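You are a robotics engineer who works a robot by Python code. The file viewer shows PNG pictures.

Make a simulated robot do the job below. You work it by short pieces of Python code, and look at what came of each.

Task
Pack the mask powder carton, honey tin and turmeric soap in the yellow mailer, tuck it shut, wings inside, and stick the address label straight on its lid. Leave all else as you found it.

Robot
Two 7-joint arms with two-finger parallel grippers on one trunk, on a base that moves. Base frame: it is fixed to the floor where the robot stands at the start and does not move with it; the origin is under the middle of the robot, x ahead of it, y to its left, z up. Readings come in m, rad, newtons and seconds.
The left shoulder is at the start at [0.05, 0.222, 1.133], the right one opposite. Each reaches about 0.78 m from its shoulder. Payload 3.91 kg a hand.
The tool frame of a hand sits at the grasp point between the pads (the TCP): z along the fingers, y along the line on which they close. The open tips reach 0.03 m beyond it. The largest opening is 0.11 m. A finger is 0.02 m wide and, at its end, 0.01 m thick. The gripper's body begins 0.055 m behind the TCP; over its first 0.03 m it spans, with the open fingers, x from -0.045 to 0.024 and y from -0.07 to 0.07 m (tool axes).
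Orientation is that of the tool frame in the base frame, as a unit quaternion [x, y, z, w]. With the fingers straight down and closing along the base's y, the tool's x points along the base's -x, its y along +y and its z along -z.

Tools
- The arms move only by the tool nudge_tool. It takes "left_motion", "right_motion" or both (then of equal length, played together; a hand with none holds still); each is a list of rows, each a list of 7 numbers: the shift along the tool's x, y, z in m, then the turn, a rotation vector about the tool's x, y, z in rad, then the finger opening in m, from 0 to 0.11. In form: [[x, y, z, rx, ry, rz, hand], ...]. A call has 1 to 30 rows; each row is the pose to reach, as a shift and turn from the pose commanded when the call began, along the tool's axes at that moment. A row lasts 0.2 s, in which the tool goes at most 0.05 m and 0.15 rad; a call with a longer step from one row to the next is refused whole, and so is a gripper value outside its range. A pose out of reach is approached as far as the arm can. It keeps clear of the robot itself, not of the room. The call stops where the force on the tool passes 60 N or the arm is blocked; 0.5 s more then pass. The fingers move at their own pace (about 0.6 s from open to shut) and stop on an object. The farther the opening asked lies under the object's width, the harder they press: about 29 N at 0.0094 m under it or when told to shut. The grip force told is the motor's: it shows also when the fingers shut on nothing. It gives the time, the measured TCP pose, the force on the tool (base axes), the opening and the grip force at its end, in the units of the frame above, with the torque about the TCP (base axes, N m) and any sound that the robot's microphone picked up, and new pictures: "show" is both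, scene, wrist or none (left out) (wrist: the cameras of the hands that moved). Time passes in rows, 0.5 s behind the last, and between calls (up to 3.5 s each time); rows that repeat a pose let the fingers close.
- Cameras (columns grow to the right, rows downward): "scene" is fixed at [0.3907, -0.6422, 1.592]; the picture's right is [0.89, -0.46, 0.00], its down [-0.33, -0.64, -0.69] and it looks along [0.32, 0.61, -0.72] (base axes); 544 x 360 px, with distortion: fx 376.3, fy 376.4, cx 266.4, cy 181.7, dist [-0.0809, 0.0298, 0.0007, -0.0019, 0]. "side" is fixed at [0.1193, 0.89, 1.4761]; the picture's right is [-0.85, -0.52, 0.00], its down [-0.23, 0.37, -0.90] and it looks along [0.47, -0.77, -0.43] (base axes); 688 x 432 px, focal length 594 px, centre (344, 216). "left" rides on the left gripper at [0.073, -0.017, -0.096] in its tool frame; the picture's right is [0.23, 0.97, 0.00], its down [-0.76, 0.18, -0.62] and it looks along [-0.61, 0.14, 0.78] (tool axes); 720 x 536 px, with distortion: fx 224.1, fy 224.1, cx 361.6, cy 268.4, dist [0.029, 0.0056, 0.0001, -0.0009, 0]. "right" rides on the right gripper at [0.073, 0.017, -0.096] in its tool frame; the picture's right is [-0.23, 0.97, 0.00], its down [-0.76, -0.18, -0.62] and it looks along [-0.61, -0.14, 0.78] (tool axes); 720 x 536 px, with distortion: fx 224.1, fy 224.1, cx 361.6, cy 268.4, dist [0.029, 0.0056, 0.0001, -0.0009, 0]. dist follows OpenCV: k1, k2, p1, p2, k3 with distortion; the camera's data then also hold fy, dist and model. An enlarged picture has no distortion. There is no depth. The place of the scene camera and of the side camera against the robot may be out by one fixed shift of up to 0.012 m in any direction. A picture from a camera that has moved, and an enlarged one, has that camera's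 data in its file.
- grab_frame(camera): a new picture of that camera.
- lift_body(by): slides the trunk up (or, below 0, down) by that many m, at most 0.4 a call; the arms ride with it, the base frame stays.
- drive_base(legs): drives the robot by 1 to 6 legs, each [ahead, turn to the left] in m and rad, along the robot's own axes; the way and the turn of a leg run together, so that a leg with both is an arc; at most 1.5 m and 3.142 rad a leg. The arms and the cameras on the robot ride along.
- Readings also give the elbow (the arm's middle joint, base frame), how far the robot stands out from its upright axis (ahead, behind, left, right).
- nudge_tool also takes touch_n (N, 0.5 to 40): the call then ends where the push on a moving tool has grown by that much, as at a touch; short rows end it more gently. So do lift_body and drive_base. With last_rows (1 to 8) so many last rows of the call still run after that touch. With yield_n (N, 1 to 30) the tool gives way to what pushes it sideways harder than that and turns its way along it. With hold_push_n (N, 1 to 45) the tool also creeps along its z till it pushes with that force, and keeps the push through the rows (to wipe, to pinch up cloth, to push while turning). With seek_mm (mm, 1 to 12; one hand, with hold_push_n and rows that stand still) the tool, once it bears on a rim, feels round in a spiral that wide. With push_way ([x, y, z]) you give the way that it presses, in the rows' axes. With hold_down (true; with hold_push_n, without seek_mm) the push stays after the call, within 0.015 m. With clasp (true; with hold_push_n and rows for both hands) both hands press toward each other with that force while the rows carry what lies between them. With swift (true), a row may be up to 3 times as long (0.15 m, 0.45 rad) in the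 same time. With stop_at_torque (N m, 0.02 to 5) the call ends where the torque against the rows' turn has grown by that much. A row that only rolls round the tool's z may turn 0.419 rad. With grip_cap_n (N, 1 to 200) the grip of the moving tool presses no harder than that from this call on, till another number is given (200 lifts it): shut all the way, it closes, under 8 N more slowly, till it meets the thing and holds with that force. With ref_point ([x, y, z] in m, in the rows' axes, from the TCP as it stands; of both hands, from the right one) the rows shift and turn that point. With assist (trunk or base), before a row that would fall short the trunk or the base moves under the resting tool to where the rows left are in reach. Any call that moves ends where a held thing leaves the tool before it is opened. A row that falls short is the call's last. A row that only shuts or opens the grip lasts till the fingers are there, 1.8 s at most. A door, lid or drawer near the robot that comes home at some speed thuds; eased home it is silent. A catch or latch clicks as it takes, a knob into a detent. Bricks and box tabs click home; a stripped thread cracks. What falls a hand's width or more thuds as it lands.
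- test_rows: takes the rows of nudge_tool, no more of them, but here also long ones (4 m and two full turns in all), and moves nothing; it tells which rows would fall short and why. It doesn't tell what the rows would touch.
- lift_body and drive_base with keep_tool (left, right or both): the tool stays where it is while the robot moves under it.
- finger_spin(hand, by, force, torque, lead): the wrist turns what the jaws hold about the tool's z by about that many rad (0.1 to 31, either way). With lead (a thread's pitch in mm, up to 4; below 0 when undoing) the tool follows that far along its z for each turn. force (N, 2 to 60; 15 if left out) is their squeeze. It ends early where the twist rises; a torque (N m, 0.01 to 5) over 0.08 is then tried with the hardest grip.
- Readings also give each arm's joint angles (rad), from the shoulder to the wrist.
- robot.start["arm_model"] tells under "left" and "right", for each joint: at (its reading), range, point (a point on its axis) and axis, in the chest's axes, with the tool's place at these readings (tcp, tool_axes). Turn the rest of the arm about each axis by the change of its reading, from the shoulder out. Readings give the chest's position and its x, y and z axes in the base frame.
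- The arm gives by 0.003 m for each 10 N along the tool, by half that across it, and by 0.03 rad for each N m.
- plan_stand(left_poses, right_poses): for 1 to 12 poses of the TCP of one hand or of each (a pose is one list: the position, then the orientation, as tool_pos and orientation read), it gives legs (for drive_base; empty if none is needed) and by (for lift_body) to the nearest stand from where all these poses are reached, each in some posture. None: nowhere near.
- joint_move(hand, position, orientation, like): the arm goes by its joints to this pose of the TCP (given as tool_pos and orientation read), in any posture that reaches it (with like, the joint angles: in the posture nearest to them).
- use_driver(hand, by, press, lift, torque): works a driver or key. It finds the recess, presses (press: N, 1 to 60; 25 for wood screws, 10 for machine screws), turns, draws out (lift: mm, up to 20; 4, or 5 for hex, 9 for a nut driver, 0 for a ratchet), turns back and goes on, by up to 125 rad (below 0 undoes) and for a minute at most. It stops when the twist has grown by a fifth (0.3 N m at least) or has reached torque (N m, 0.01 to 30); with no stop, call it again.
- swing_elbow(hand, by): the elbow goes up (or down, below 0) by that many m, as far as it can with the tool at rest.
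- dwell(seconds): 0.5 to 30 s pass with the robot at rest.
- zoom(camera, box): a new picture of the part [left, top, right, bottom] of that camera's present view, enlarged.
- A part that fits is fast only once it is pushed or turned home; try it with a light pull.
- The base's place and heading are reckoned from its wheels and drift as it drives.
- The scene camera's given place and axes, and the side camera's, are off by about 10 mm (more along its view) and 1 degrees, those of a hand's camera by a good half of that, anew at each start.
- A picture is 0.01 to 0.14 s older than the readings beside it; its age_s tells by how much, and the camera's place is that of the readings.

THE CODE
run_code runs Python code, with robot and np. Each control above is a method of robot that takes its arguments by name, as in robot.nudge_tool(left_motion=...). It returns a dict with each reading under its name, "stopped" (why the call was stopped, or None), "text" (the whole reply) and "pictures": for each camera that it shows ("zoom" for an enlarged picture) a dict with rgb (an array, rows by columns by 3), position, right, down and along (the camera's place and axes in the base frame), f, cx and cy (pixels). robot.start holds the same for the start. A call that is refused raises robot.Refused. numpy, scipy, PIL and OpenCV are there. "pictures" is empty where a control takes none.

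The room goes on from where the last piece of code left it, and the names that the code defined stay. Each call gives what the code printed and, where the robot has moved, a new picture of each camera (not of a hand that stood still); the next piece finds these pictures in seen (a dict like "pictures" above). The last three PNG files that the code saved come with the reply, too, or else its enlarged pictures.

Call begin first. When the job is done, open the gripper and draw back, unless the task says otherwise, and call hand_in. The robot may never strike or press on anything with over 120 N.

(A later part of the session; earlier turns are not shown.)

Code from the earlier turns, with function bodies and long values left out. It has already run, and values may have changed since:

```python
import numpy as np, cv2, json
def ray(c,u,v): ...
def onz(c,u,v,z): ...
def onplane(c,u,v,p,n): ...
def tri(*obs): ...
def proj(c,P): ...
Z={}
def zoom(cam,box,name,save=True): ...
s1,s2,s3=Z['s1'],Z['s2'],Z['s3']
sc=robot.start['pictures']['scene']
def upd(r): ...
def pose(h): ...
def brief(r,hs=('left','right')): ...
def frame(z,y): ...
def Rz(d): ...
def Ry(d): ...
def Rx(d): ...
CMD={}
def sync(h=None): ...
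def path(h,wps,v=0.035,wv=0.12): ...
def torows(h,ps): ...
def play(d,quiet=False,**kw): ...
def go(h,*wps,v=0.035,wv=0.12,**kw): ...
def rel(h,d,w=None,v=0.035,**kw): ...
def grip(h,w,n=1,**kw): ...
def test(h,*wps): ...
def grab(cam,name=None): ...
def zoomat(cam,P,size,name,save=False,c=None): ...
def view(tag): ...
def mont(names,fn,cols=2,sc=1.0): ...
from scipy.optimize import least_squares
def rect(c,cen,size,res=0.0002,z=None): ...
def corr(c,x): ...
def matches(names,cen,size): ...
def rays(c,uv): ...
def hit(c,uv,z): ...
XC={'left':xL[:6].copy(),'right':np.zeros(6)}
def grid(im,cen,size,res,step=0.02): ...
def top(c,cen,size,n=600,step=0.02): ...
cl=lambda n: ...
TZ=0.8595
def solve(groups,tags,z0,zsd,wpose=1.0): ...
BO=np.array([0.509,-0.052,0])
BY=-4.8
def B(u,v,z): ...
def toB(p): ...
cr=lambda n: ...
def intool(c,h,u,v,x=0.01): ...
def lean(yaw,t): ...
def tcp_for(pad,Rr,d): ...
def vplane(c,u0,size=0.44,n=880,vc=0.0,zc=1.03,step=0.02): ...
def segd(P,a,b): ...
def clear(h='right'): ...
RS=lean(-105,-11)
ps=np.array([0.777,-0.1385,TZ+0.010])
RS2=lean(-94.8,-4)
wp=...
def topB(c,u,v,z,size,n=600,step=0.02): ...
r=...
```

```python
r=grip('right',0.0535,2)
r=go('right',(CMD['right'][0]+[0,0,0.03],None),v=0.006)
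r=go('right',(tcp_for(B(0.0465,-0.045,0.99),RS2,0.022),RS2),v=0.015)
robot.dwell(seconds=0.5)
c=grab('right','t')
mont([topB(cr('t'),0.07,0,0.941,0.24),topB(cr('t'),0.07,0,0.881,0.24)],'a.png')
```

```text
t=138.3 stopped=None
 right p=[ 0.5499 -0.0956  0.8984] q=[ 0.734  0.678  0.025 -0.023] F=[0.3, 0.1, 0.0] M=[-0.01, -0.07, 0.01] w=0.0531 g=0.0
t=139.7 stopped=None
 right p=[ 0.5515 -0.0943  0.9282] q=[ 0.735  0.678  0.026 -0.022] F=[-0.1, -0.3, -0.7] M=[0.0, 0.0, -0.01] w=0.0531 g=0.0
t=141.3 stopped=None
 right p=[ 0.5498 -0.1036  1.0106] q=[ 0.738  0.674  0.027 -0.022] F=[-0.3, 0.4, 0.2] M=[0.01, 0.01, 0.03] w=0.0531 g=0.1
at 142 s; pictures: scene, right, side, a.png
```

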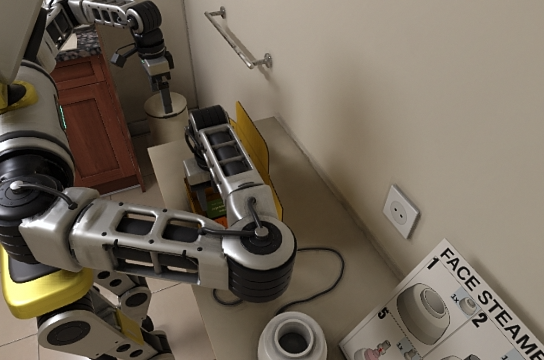

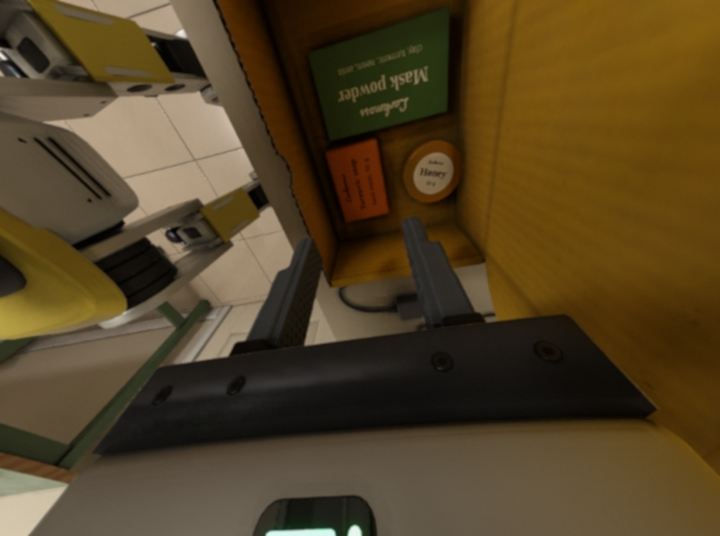

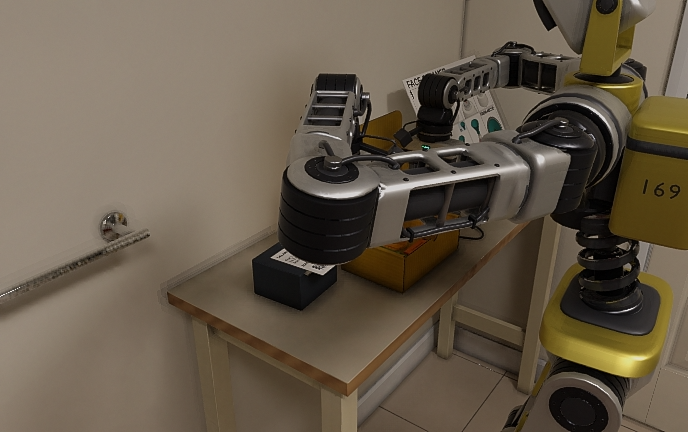

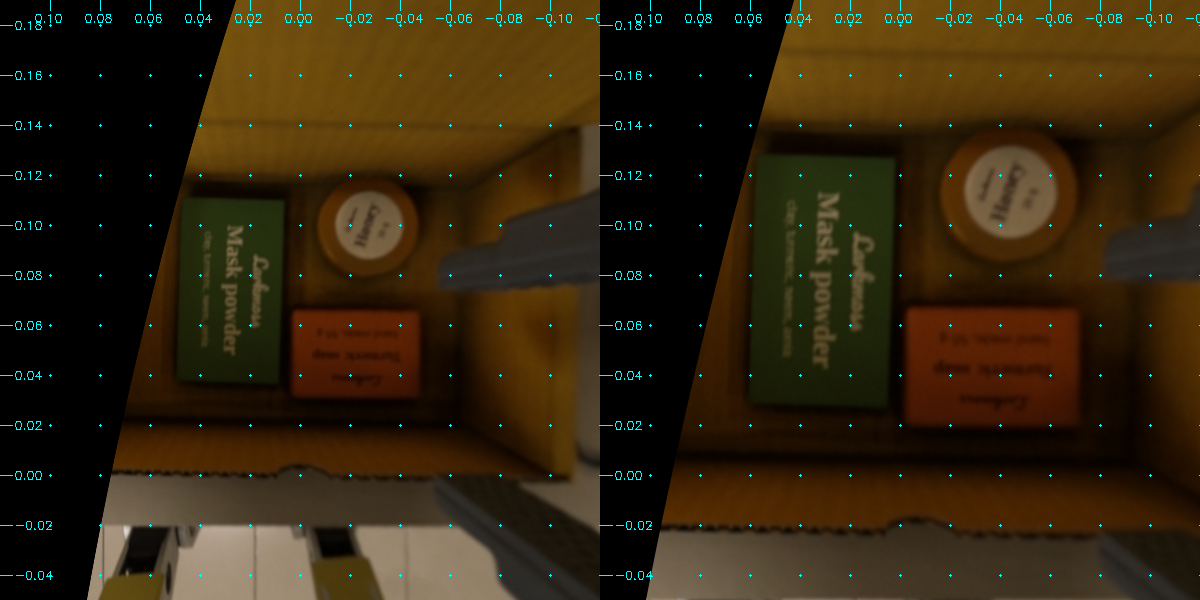

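```python
mont([top(cl('LcC'),[0.555,0.185,0.8762],0.15),top(cl('LlC'),[0.665,0.14,0.9356],0.15)],'a.png')
# initial box corners in the old box frame
B0=lambda u,v,z: np.array([0.509,-0.052,0])+Rz(-4.8).apply([u,v,0])+[0,0,z]
ZR=0.940
sceneobs=[(s1,175,176,B0(0,0.106,ZR)),(s1,279,147,B0(0.142,0.106,ZR)),(s1,226,302,B0(0,-0.106,ZR)),(s1,232,343,B0(0,-0.106,TZ)),(s1,349,305,B0(0.142,-0.106,TZ)),
 (sc,346,307,[0.6925,-0.395,0.8788]),(sc,312,209,[0.777,-0.1385,0.880]),(s1,162,118,[0.5585,0.2425,0.8762]),(s1,198,120,[0.604,0.2145,0.8762]),(s1,185,166,[0.552,0.131,0.8762]),(s1,146,164,[0.5065,0.159,0.8762]),
 (s1,206,100,[0.610,0.178,0.9356]),(s1,225,131,[0.610,0.103,0.9356])]
sideobs=[(s2,397,338,B0(0,0.106,ZR)),(s2,393,414,B0(0,0.106,TZ)),(s2,258,291,B0(0.142,0.106,ZR)),(s2,432,187,[0.6925,-0.395,0.8788]),
 (s3,376,390,[0.5585,0.2425,0.8762]),(s3,327,330,[0.604,0.2145,0.8762]),(s3,501,280,[0.552,0.131,0.8762]),(s3,555,337,[0.5065,0.159,0.8762]),(s3,354,191,[0.610,0.178,0.9356]),(s3,434,125,[0.610,0.103,0.9356]),(s3,174,130,[0.723,0.178,0.9356]),(s3,259,72,[0.723,0.103,0.9356])]
def pnp(obs):
    def res(x): return np.r_[np.concatenate([(proj(corr(c,x),P)[0]-[u,v])/c['f']*1000 for c,u,v,P in obs]),x[:3]/0.012,x[3:]/0.02]
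    s=least_squares(res,np.zeros(6),x_scale=0.01); print(s.x,np.round(s.fun[:-6],1)); return s.x
XC['scene']=pnp(sceneobs);XC['side']=pnp(sideobs)
BO=B(-0.001,-0.002,0);BY=-5.9
HU,HZ,LL,HW=0.141,0.940,0.139,0.0955
def lidpt(s,v,n,th):   # s along the lid from the hinge, n toward its inner face; th: 90 upright, 0 shut
    t=np.radians(th); return B(HU-s*np.cos(t)-n*np.sin(t),v,HZ+s*np.sin(t)-n*np.cos(t))
def wingpt(side,s,rr,a,th,off=0):  # side +1 left; a fold angle; off: outside of the wing
    a=np.radians(a); return lidpt(s,side*(HW+rr*np.cos(a)+off*np.sin(a)),rr*np.sin(a)-off*np.cos(a),th)
def flappt(rr,v,a,th,off=0):
    a=np.radians(a); return lidpt(LL+rr*np.cos(a)+off*np.sin(a),v,rr*np.sin(a)-off*np.cos(a),th)
WP=[(0.002,0),(0.004,0.012),(0.012,0.030),(0.026,0.046),(0.045,0.060),(0.062,0.067),(0.110,0.067),(0.132,0)]
def model(th=90,al=0,ar=0,af=0):
    L=[[B(u,v,ZR) for u,v in[(0,.106),(0,-.106),(.142,-.106),(.142,.106),(0,.106)]],[B(u,v,TZ) for u,v in[(0,.106),(0,-.106),(.142,-.106),(.142,.106),(0,.106)]]]
    L+=[[lidpt(s,v,0,th) for s,v in[(0,HW),(LL,HW),(LL,-HW),(0,-HW)]]]
    L+=[[wingpt(1,s,rr,al,th) for s,rr in WP],[wingpt(-1,s,rr,ar,th) for s,rr in WP]]
    L+=[[flappt(rr,v,af,th) for rr,v in[(0,.091),(.05,.091),(.063,.086),(.068,.073),(.068,-.073),(.063,-.086),(.05,-.091),(0,-.091)]]]
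    return L
def over(c,cam,L=None,col=(0,255,255),**k):
    im=c['rgb'].copy(); cc=corr(c,XC[cam])
    for l in (L or model(**k)):
        l=np.array(l); pts=np.concatenate([np.linspace(a,b,6) for a,b in zip(l[:-1],l[1:])])
        if ((pts-cc['position'])@cc['along']).min()<0.02: continue
        cv2.polylines(im,[np.round(np.clip(proj(cc,pts),-5000,5000)*8).astype(np.int32)],False,col,1,cv2.LINE_AA,3)
    return im
r=go('right',(B(0.03,-0.12,1.05),RS2),([0.56,-0.33,1.06],lean(-94.8,-20)))
zoom('scene',[165,90,305,270],'t1',False);zoom('side',[310,100,470,300],'t2',False)
mont([over(Z['t1'],'scene'),over(s2,'side')],'b.png')
```

```text
[-0.0277 -0.0114 -0.0015  0.0178  0.0251  0.0069] [-1.3 -0.8  0.8 -1.7  0.3  1.1  0.7  1.2 -6.  -1.6  1.3  0.3  1.1 -1.2  0.3  0.4 -0.4 -0.2 -0.6 -0.8  1.  -0.4  0.3  1.7  2.6  2. ]
[-0.0061  0.015  -0.0023  0.0044 -0.005   0.0017] [-0.4 -0.9 -0.2  3.7  1.2 -0.3 -0.6 -1.5 -1.4 -0.6 -0.2 -0.   0.8 -0.2 -0.  -1.5  0.6 -0.5  0.2  0.5  0.1  0.6 -0.1  0.7]
t=143.8 stopped=None
 right p=[ 0.5567 -0.3309  1.0583] q=[ 0.726  0.665  0.133 -0.115] F=[0.0, -0.4, -0.2] M=[0.02, -0.01, 0.02] w=0.0531 g=0.0
at 144 s; pictures: scene, right, side, a.png, b.png
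```

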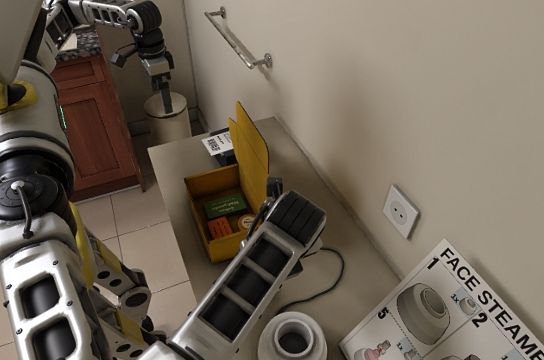

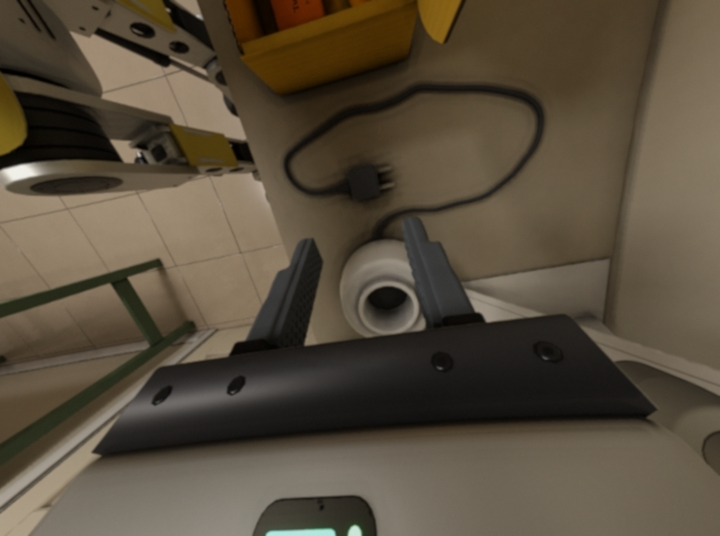

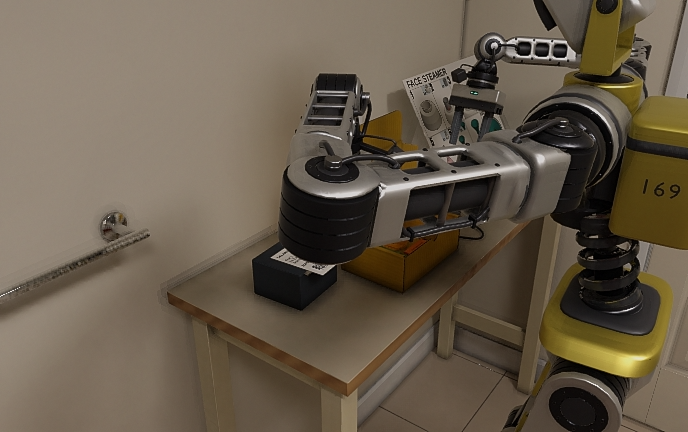

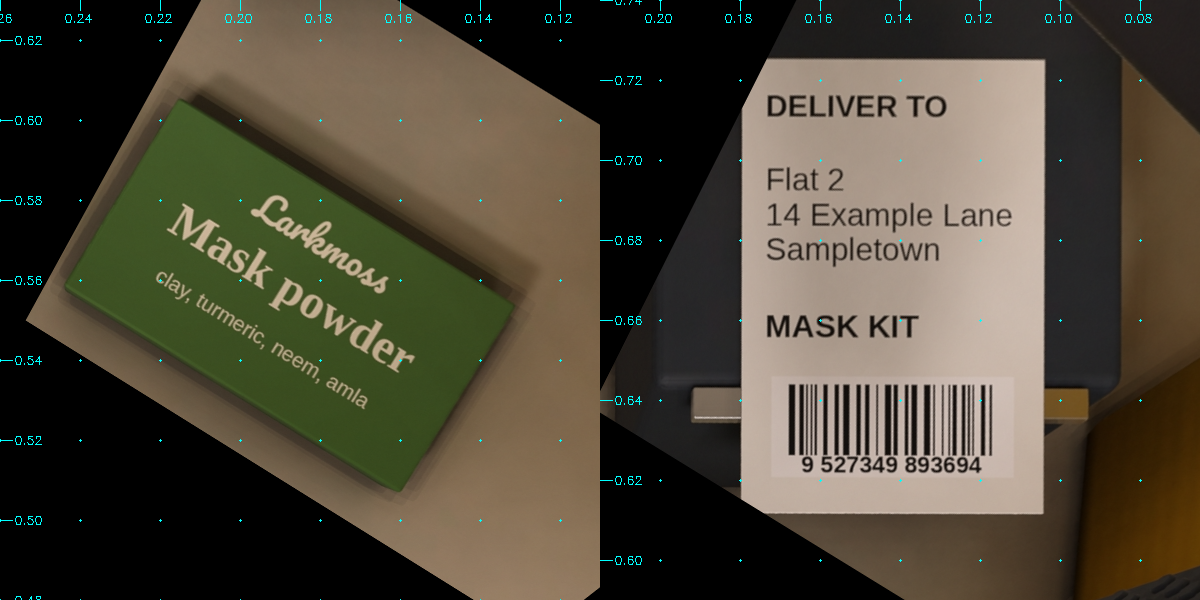

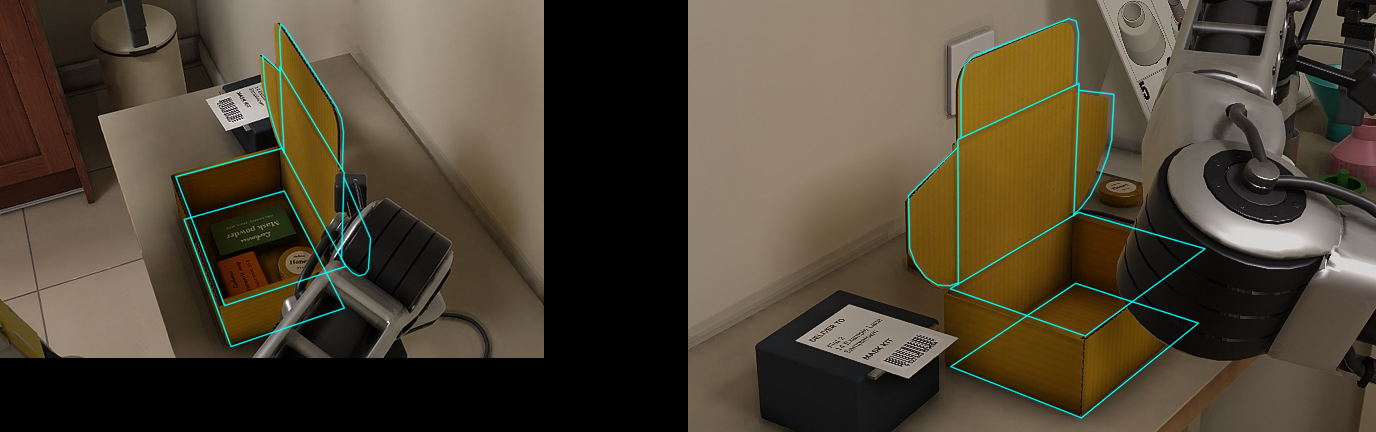

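```python
TIP=0.03
def tipR(side,t=50): return lean(BY-90,-t) if side<0 else lean(BY+90,-t)
def wingtip(side,a,th=90,s=0.08,rr=0.042,gap=0.0):
    ar=np.radians(a); off=0.002+0.009*abs(np.cos(ar))+0.006*abs(np.sin(ar))+gap
    return wingpt(side,s,rr,a,th,off)
RWr=tipR(-1); print(RWr.apply([0,0,1]),RWr.apply([1,0,0]))
p0=wingtip(-1,0,gap=0.012)
wp=[([0.63,-0.34,1.07],lean(BY-90,-35),0.0),(tcp_for(p0+Rz(BY).apply([0,-0.06,0.02]),RWr,TIP),RWr),(tcp_for(p0,RWr,TIP),RWr)]
arc=[(tcp_for(wingtip(-1,a),RWr,TIP),RWr) for a in range(0,141,10)]
t=test('right',*wp,*arc)
r=go('right',*wp[:2],v=0.025,grip_cap_n=15);r=go('right',wp[2],v=0.01);clear()
mont([over(grab('right'),'right'),over(zoom('scene',[165,90,305,270],'t1',False),'scene')],'a.png')
```

```text
[ 0.0787  0.762  -0.6428] [0.0661 0.6394 0.766 ]
every row is in reach
t=145.5 stopped=None
 right p=[ 0.6476 -0.2915  1.0577] q=[ 0.674  0.605  0.317 -0.281] F=[1.0, -0.4, 0.9] M=[0.0, 0.01, -0.02] w=0.0130 g=0.1
t=147.4 stopped=None
 right p=[ 0.6527 -0.2316  1.039 ] q=[ 0.673  0.606  0.316 -0.282] F=[0.8, -0.4, -0.3] M=[0.0, -0.01, -0.02] w=0.0000 g=0.1
 elbow [ 0.3744 -0.4926  1.1917] forearm-lid [0.223 0.228 0.253 0.313 0.232 0.209 0.187 0.22  0.404 0.489] joints [1.274, 1.23, -1.41, 1.723, -0.869, 1.047, -1.243]
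at 147 s; pictures: scene, right, side, a.png
```

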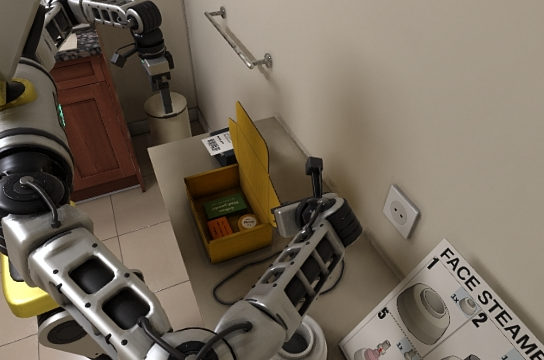

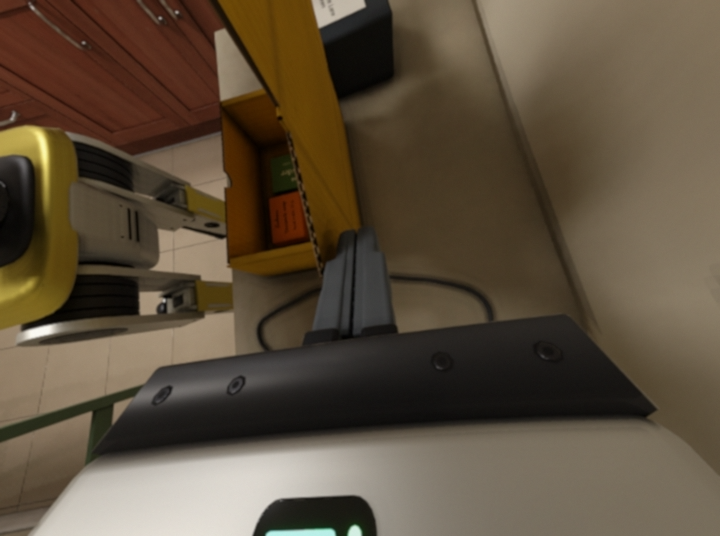

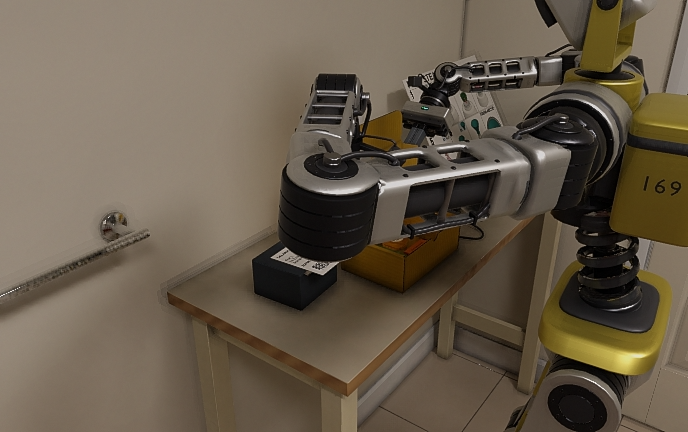

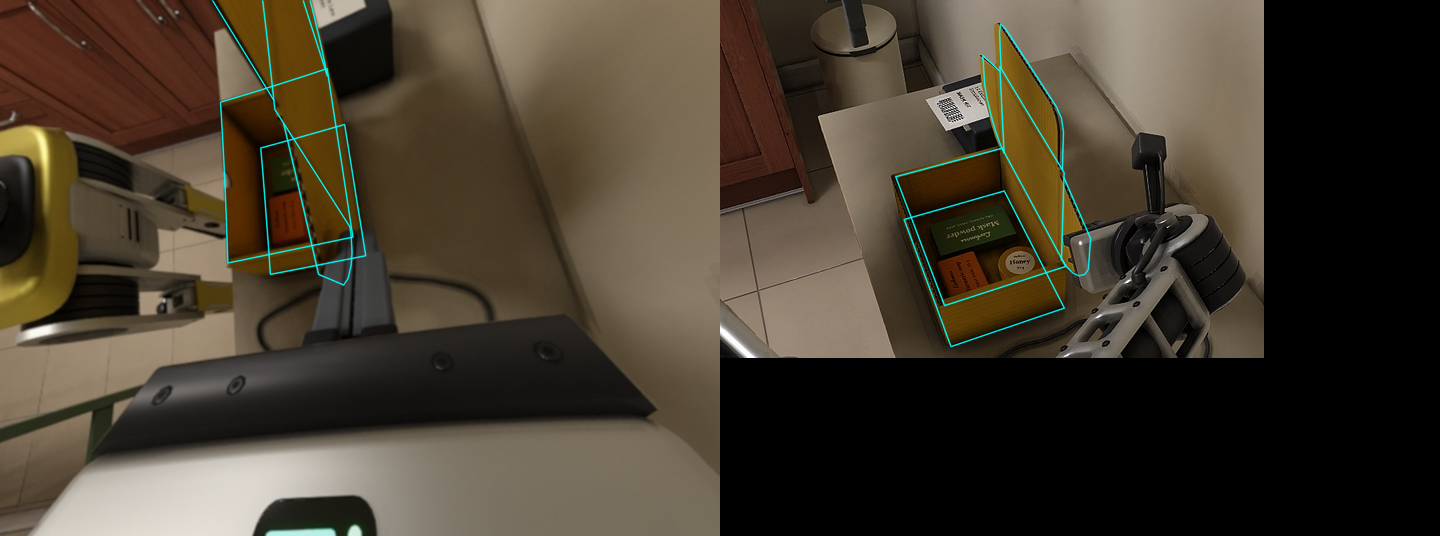

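```python
RWl=tipR(1,60)
wl=[([0.57,0.25,1.09],lean(BY+45,-10),0.0),(B(0.09,0.26,1.06),RWl)]
t=test('left',*wl)
r=go('left',*wl)
r=go('right',*arc[:6],v=0.004)
def look(fn='a.png',cams=('right','left','scene','side'),**k):
    ims=[]
    for cam in cams:
        if cam=='scene': c=zoom('scene',[160,90,320,280],'vs',False)
        elif cam=='side': c=zoom('side',[290,105,490,305],'vd',False)
        else: c=grab(cam,'v'+cam[0])
        ims.append(over(c,cam,**k) if k else c['rgb'])
    mont(ims,fn,2)
look(th=90,ar=50)
```

```text
every row is in reach
t=151.0 stopped=None
 left p=[0.6245 0.1973 1.0595] q=[-0.581  0.643 -0.334 -0.371] F=[-0.2, -0.2, -0.4] M=[0.01, 0.0, 0.04] w=0.0192 g=0.7
t=154.0 stopped=None
 right p=[ 0.6065 -0.2218  1.0389] q=[ 0.674  0.605  0.316 -0.281] F=[0.6, -0.5, 0.3] M=[-0.02, -0.01, -0.03] w=0.0000 g=0.0
at 154 s; pictures: scene, right, left, side, a.png
```

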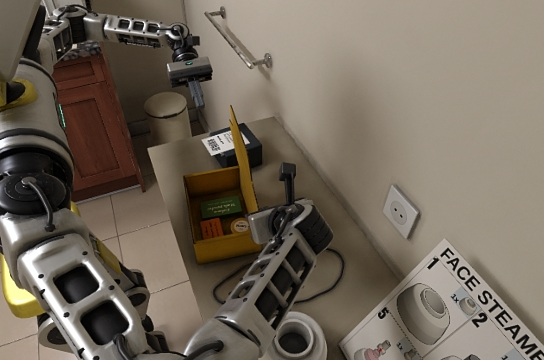

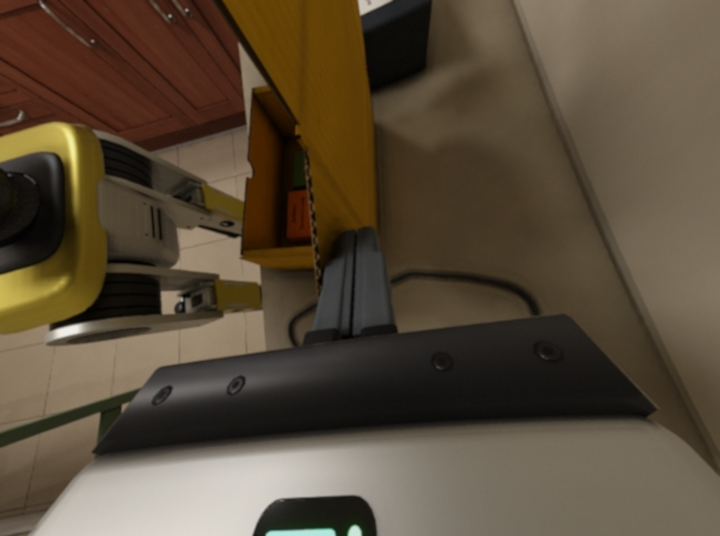

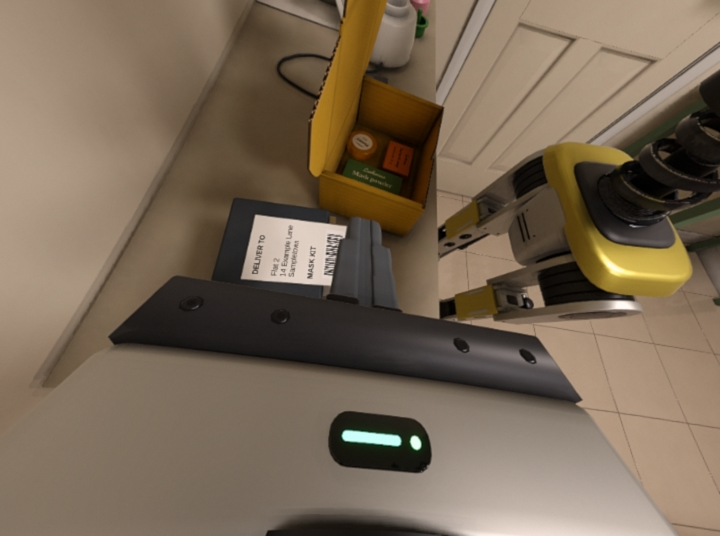

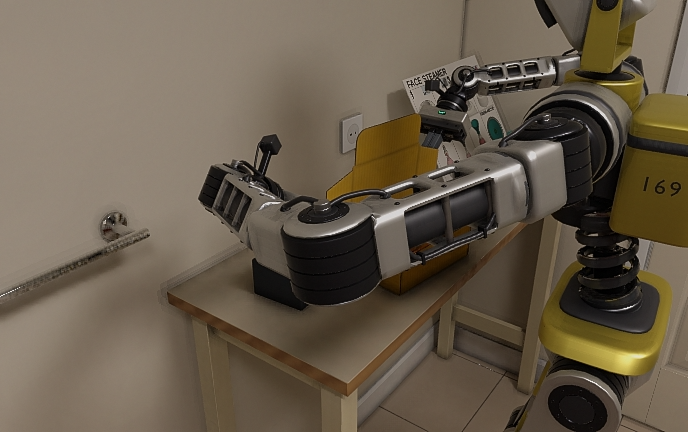

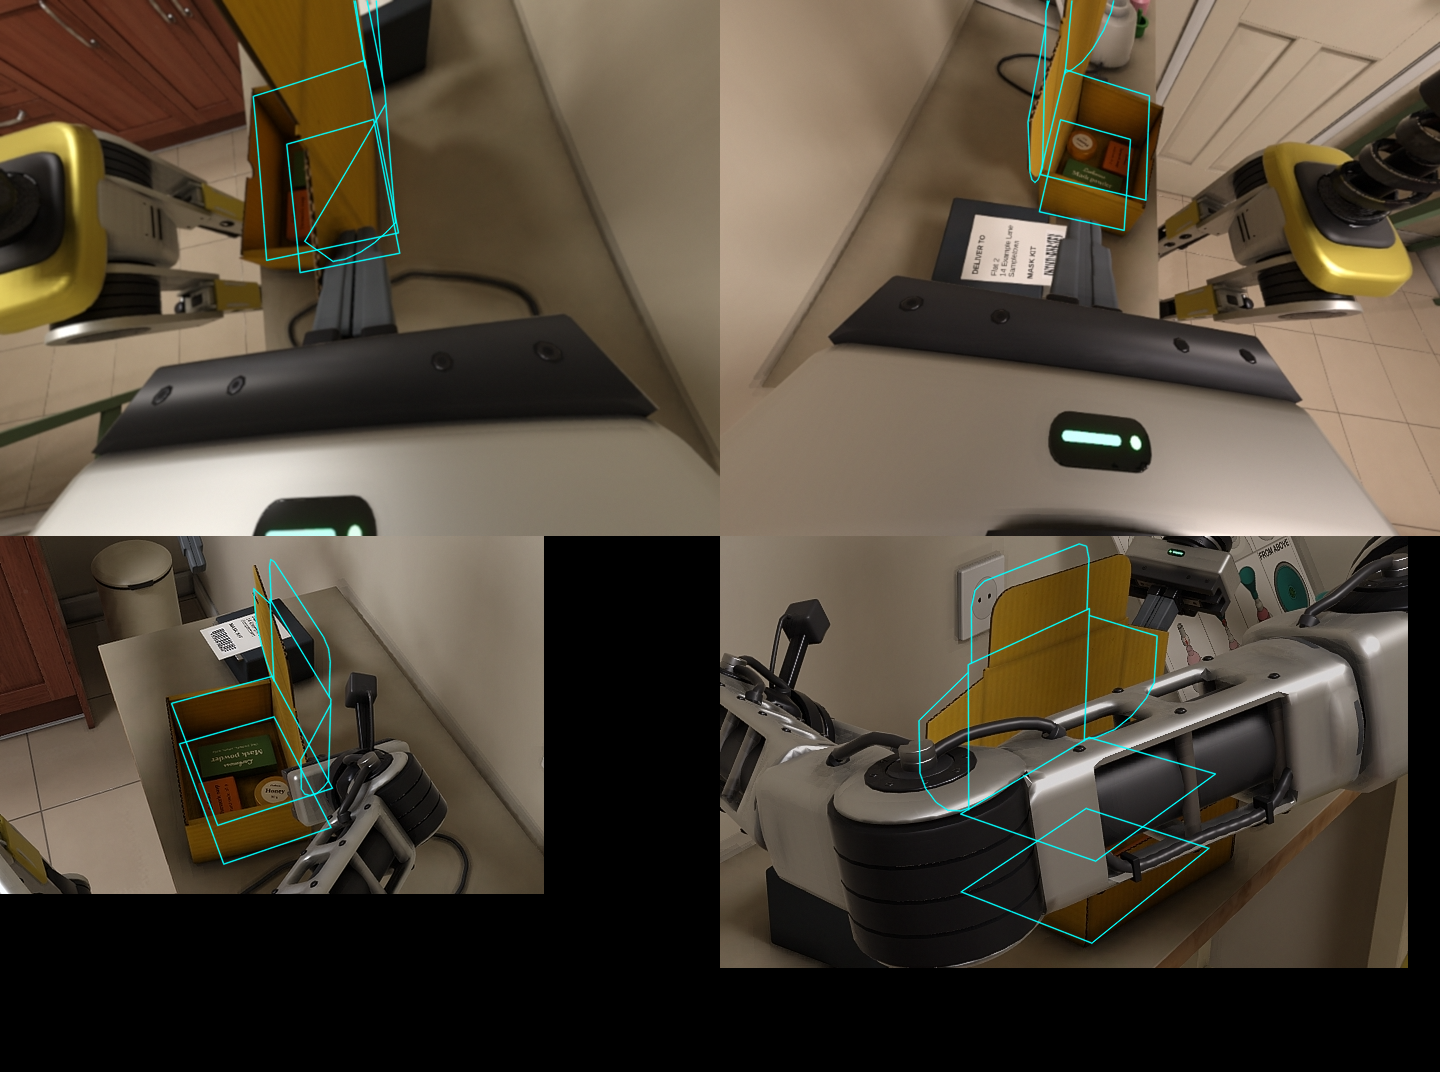

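```python
r=go('right',(CMD['right'][0]+Rz(BY).apply([0.025,0,0]),None),v=0.005)
r=go('right',(CMD['right'][0]+Rz(BY).apply([0.0,-0.06,0.02]),None),([0.58,-0.29,1.08],lean(BY-90,-60)),v=0.02)
robot.dwell(seconds=1.0)
look()
mont([topB(cl('vl'),0.06,0,0.94,0.3),topB(cr('vr'),0.06,0,0.94,0.3)],'b.png')
```

```text
t=155.4 stopped=None
 right p=[ 0.6316 -0.2237  1.0375] q=[ 0.673  0.606  0.316 -0.282] F=[-0.3, 0.0, -0.8] M=[-0.01, -0.02, 0.0] w=0.0000 g=0.1
t=157.3 stopped=None
 right p=[ 0.5776 -0.2903  1.0801] q=[ 0.645  0.579  0.372 -0.33 ] F=[0.1, 0.1, 0.7] M=[-0.04, 0.04, 0.0] w=0.0000 g=0.0
at 158 s; pictures: scene, right, side, a.png, b.png
```

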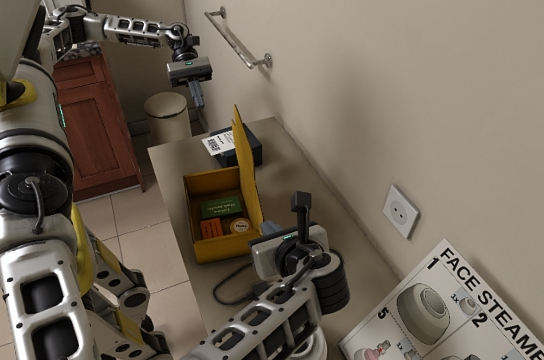

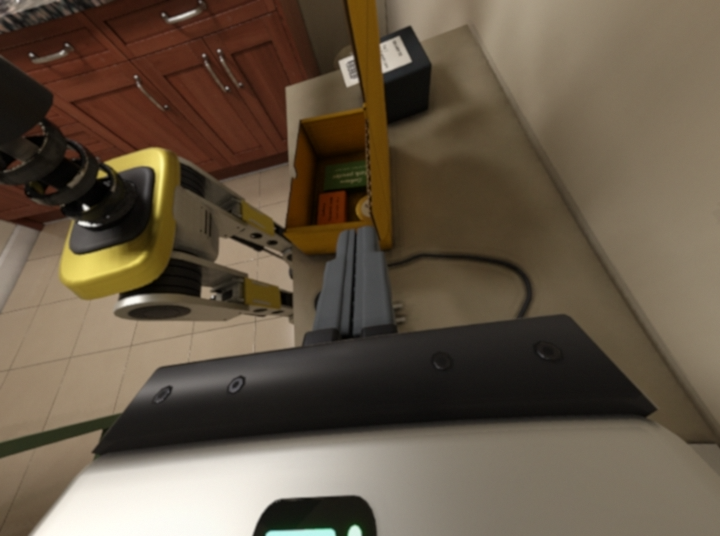

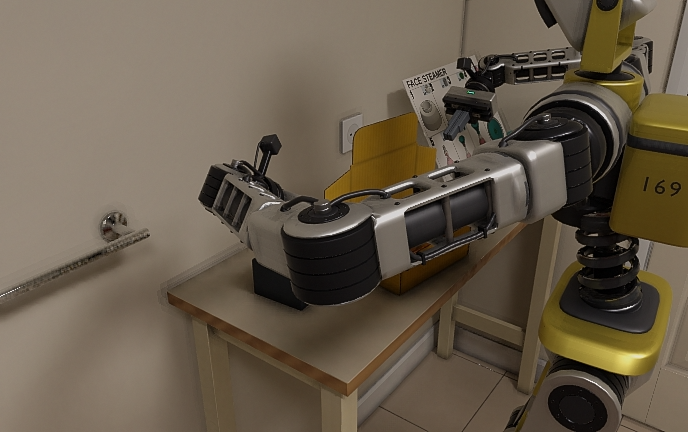

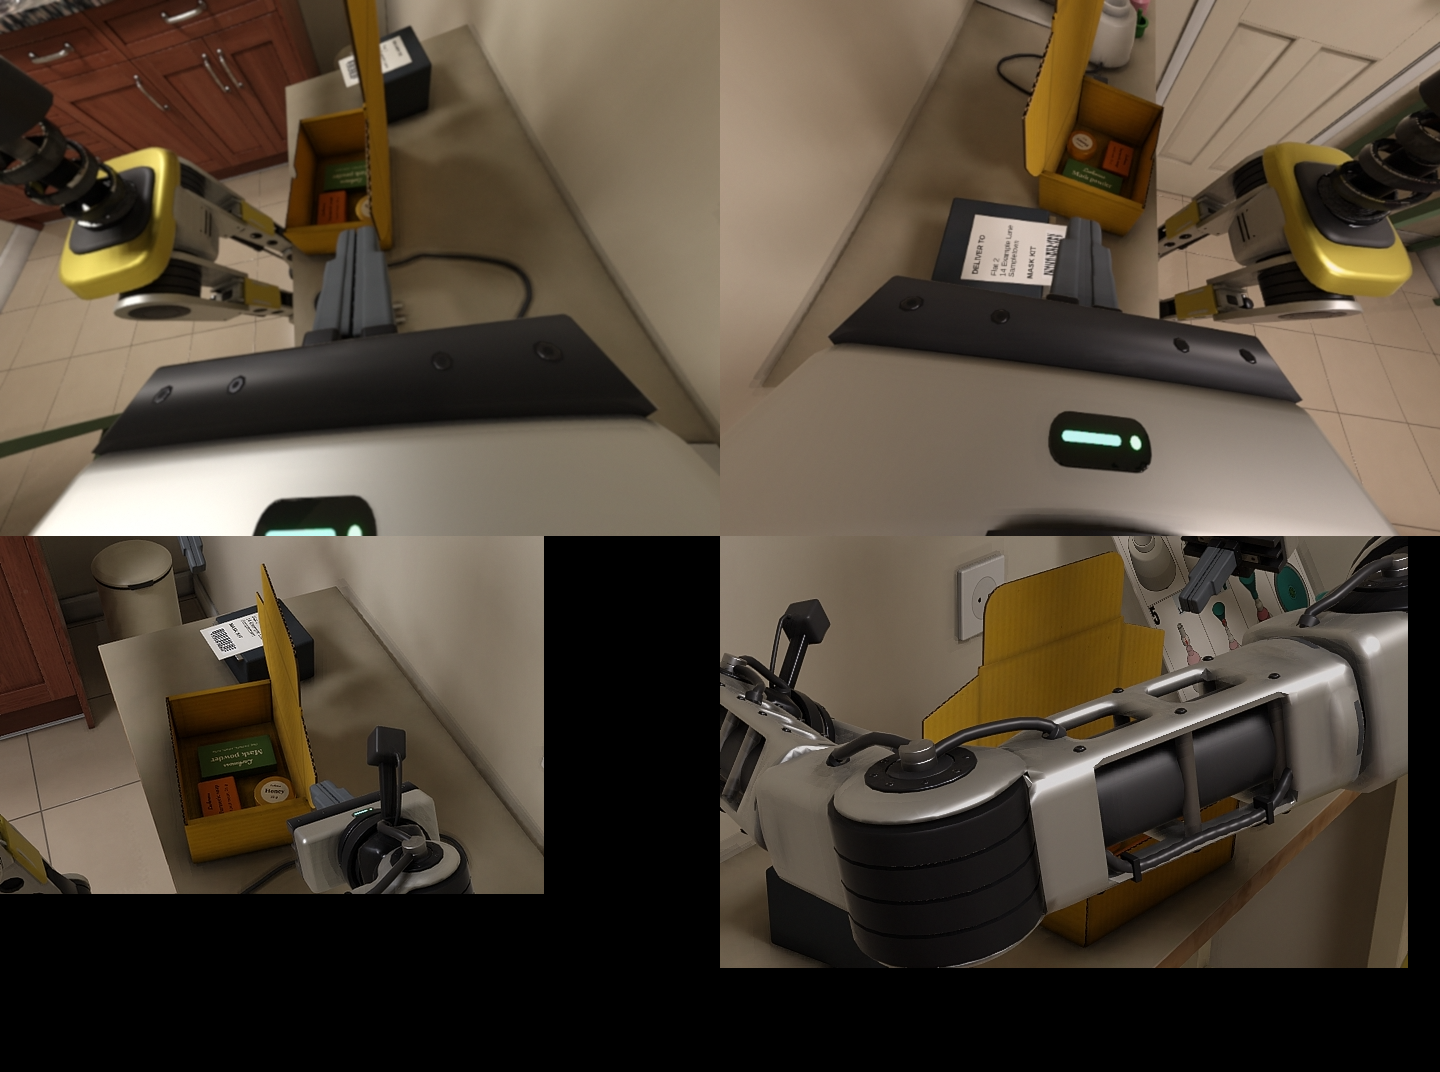

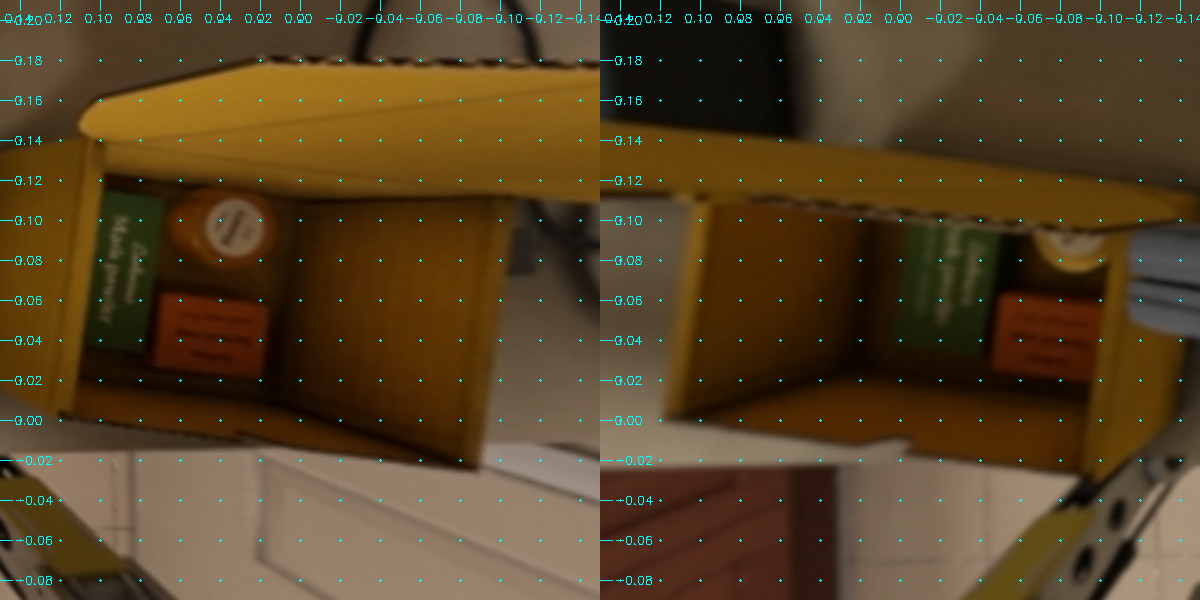

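```python
STATE=dict(th=90.,al=0.,ar=0.,af=0.)
def key(name,th,al,ar,af):
    K={'FL':lambda:B(0,.106,ZR),'FR':lambda:B(0,-.106,ZR),'BL':lambda:B(.142,.106,ZR),'BR':lambda:B(.142,-.106,ZR),
       'fl':lambda:B(0,.106,TZ),'fr':lambda:B(0,-.106,TZ),'bl':lambda:B(.142,.106,TZ),'br':lambda:B(.142,-.106,TZ),
       'LL':lambda:lidpt(LL,HW,0,th),'LR':lambda:lidpt(LL,-HW,0,th),
       'WL':lambda:wingpt(1,.110,.067,al,th),'WR':lambda:wingpt(-1,.110,.067,ar,th),
       'TL':lambda:flappt(.065,.084,af,th),'TR':lambda:flappt(.065,-.084,af,th)}
    return K[name]()
def fit(obs,free=('x','y','yaw','th','al','ar','af')):
    global BO,BY
    x0=dict(x=BO[0],y=BO[1],yaw=BY,**STATE); sd=dict(x=.05,y=.05,yaw=30,th=100,al=100,ar=100,af=100)
    cs=[(corr(Z[n],XC[cam]),u,v,k) for n,cam,k,u,v in obs]
    def setx(x):
        global BO,BY
        d=dict(x0); d.update(zip(free,x)); BO=np.array([d['x'],d['y'],0]);BY=d['yaw']; return d
    def res(x):
        d=setx(x); out=[]
        for c,u,v,k in cs:
            P=key(k,d['th'],d['al'],d['ar'],d['af']); out+=list((proj(c,P)[0]-[u,v])/c['f']*((P-c['position'])@c['along'])*1000)
        return np.r_[out,[(x[i]-x0[f])/sd[f] for i,f in enumerate(free)]]
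    s=least_squares(res,[x0[f] for f in free],x_scale=[sd[f] for f in free]); d=setx(s.x)
    for k in STATE: STATE[k]=d[k]
    print({k:round(float(v),4) for k,v in d.items()}); print(np.round(s.fun[:-len(free)],1))
fit([('vr','right','FL',300,120),('vr','right','FR',284,231),('vl','left','FR',443,108),('vl','left','FL',424,205),('vl','left','BL',319,174),('vs','scene','FL',167,163),('vs','scene','FR',186,290),('vs','scene','fr',194,327),
     ('vd','side','LL',261,139),('vd','side','LR',401,84),('vd','side','WL',204,184),('vd','side','WR',444,94),('vd','side','TR',394,17),('vd','side','TL',270,59),('vd','side','fl',365,410),('vl','left','WL',303,117),('vs','scene','TL',263,29),('vs','scene','WL',257,56)])
look(**STATE)
```

```text
{'x': 0.4946, 'y': -0.0386, 'yaw': -13.1651, 'th': 85.3792, 'al': -5.1795, 'ar': 0.6371, 'af': -9.4205}
[-2.4 -1.   0.9 -3.2  2.7 -3.2  2.5  3.6  3.9 -3.3  0.9 -3.   4.1 -3.9  4.3 -1.9  2.6 -6.6  3.8 -3.9 -2.8 -2.1  0.7 -1.9  1.9 -2.9 -0.7 -4.8 -0.5  3.2  2.2
 -1.2 -0.1 -2.7 -1.4 -2.6]
at 158 s; pictures: a.png
```

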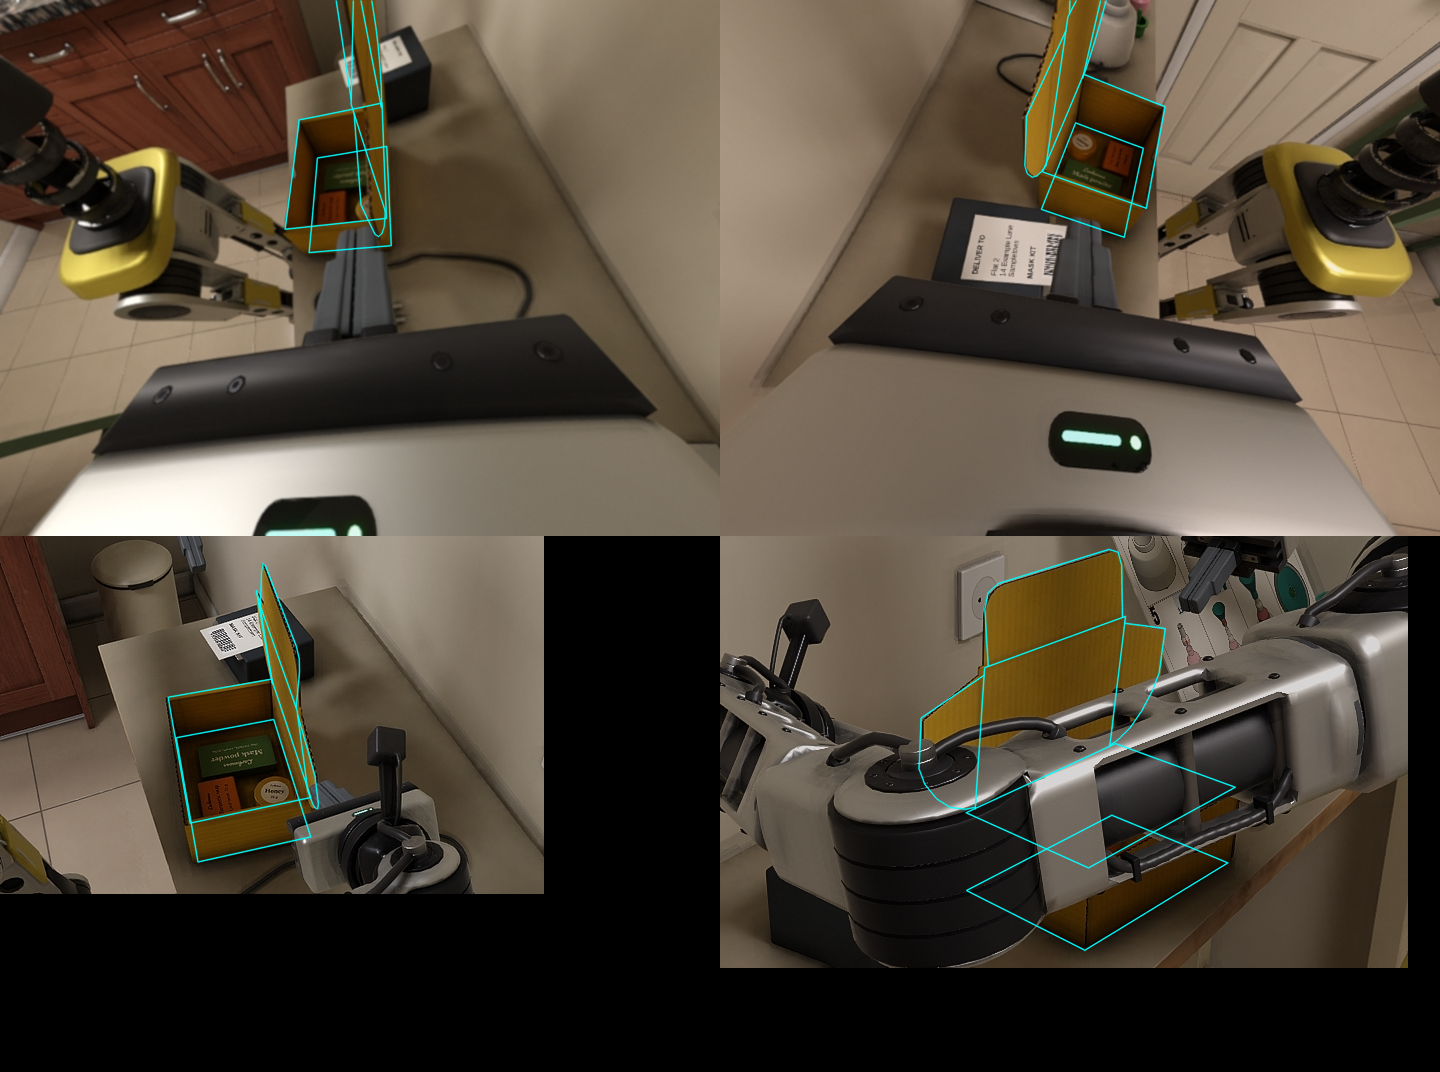

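```python
STATE.update(th=87,al=0,ar=0,af=0)
def lidR(th): return Rz(BY)*Ry(th-90)*Rz(-BY)   # rotation of the lid from upright
print(lidR(80).apply([0,0,1]))
RP=lidR(88)*tipR(1,45)
pp=lidpt(LL-0.028,HW-0.028,-0.001,87)
wp=[(tcp_for(pp,RP,0.16),RP,0.05),(tcp_for(pp,RP,0.085),RP),(tcp_for(pp,RP,TIP),RP)]
t=test('left',*wp)
r=go('left',*wp[:2],v=0.02);print(r['left_joint angles'])
robot.dwell(seconds=0.5)
look(**STATE)
```

```text
[-0.1691  0.0395  0.9848]
every row is in reach
t=161.0 stopped=None
 left p=[0.6522 0.0577 1.1106] q=[-0.565  0.73  -0.252 -0.291] F=[0.4, -0.1, -0.1] M=[0.02, -0.04, 0.02] w=0.0504 g=0.0
[1.573, 0.733, -1.511, 1.674, -0.939, 1.121, -1.016]
at 162 s; pictures: scene, left, side, a.png
```

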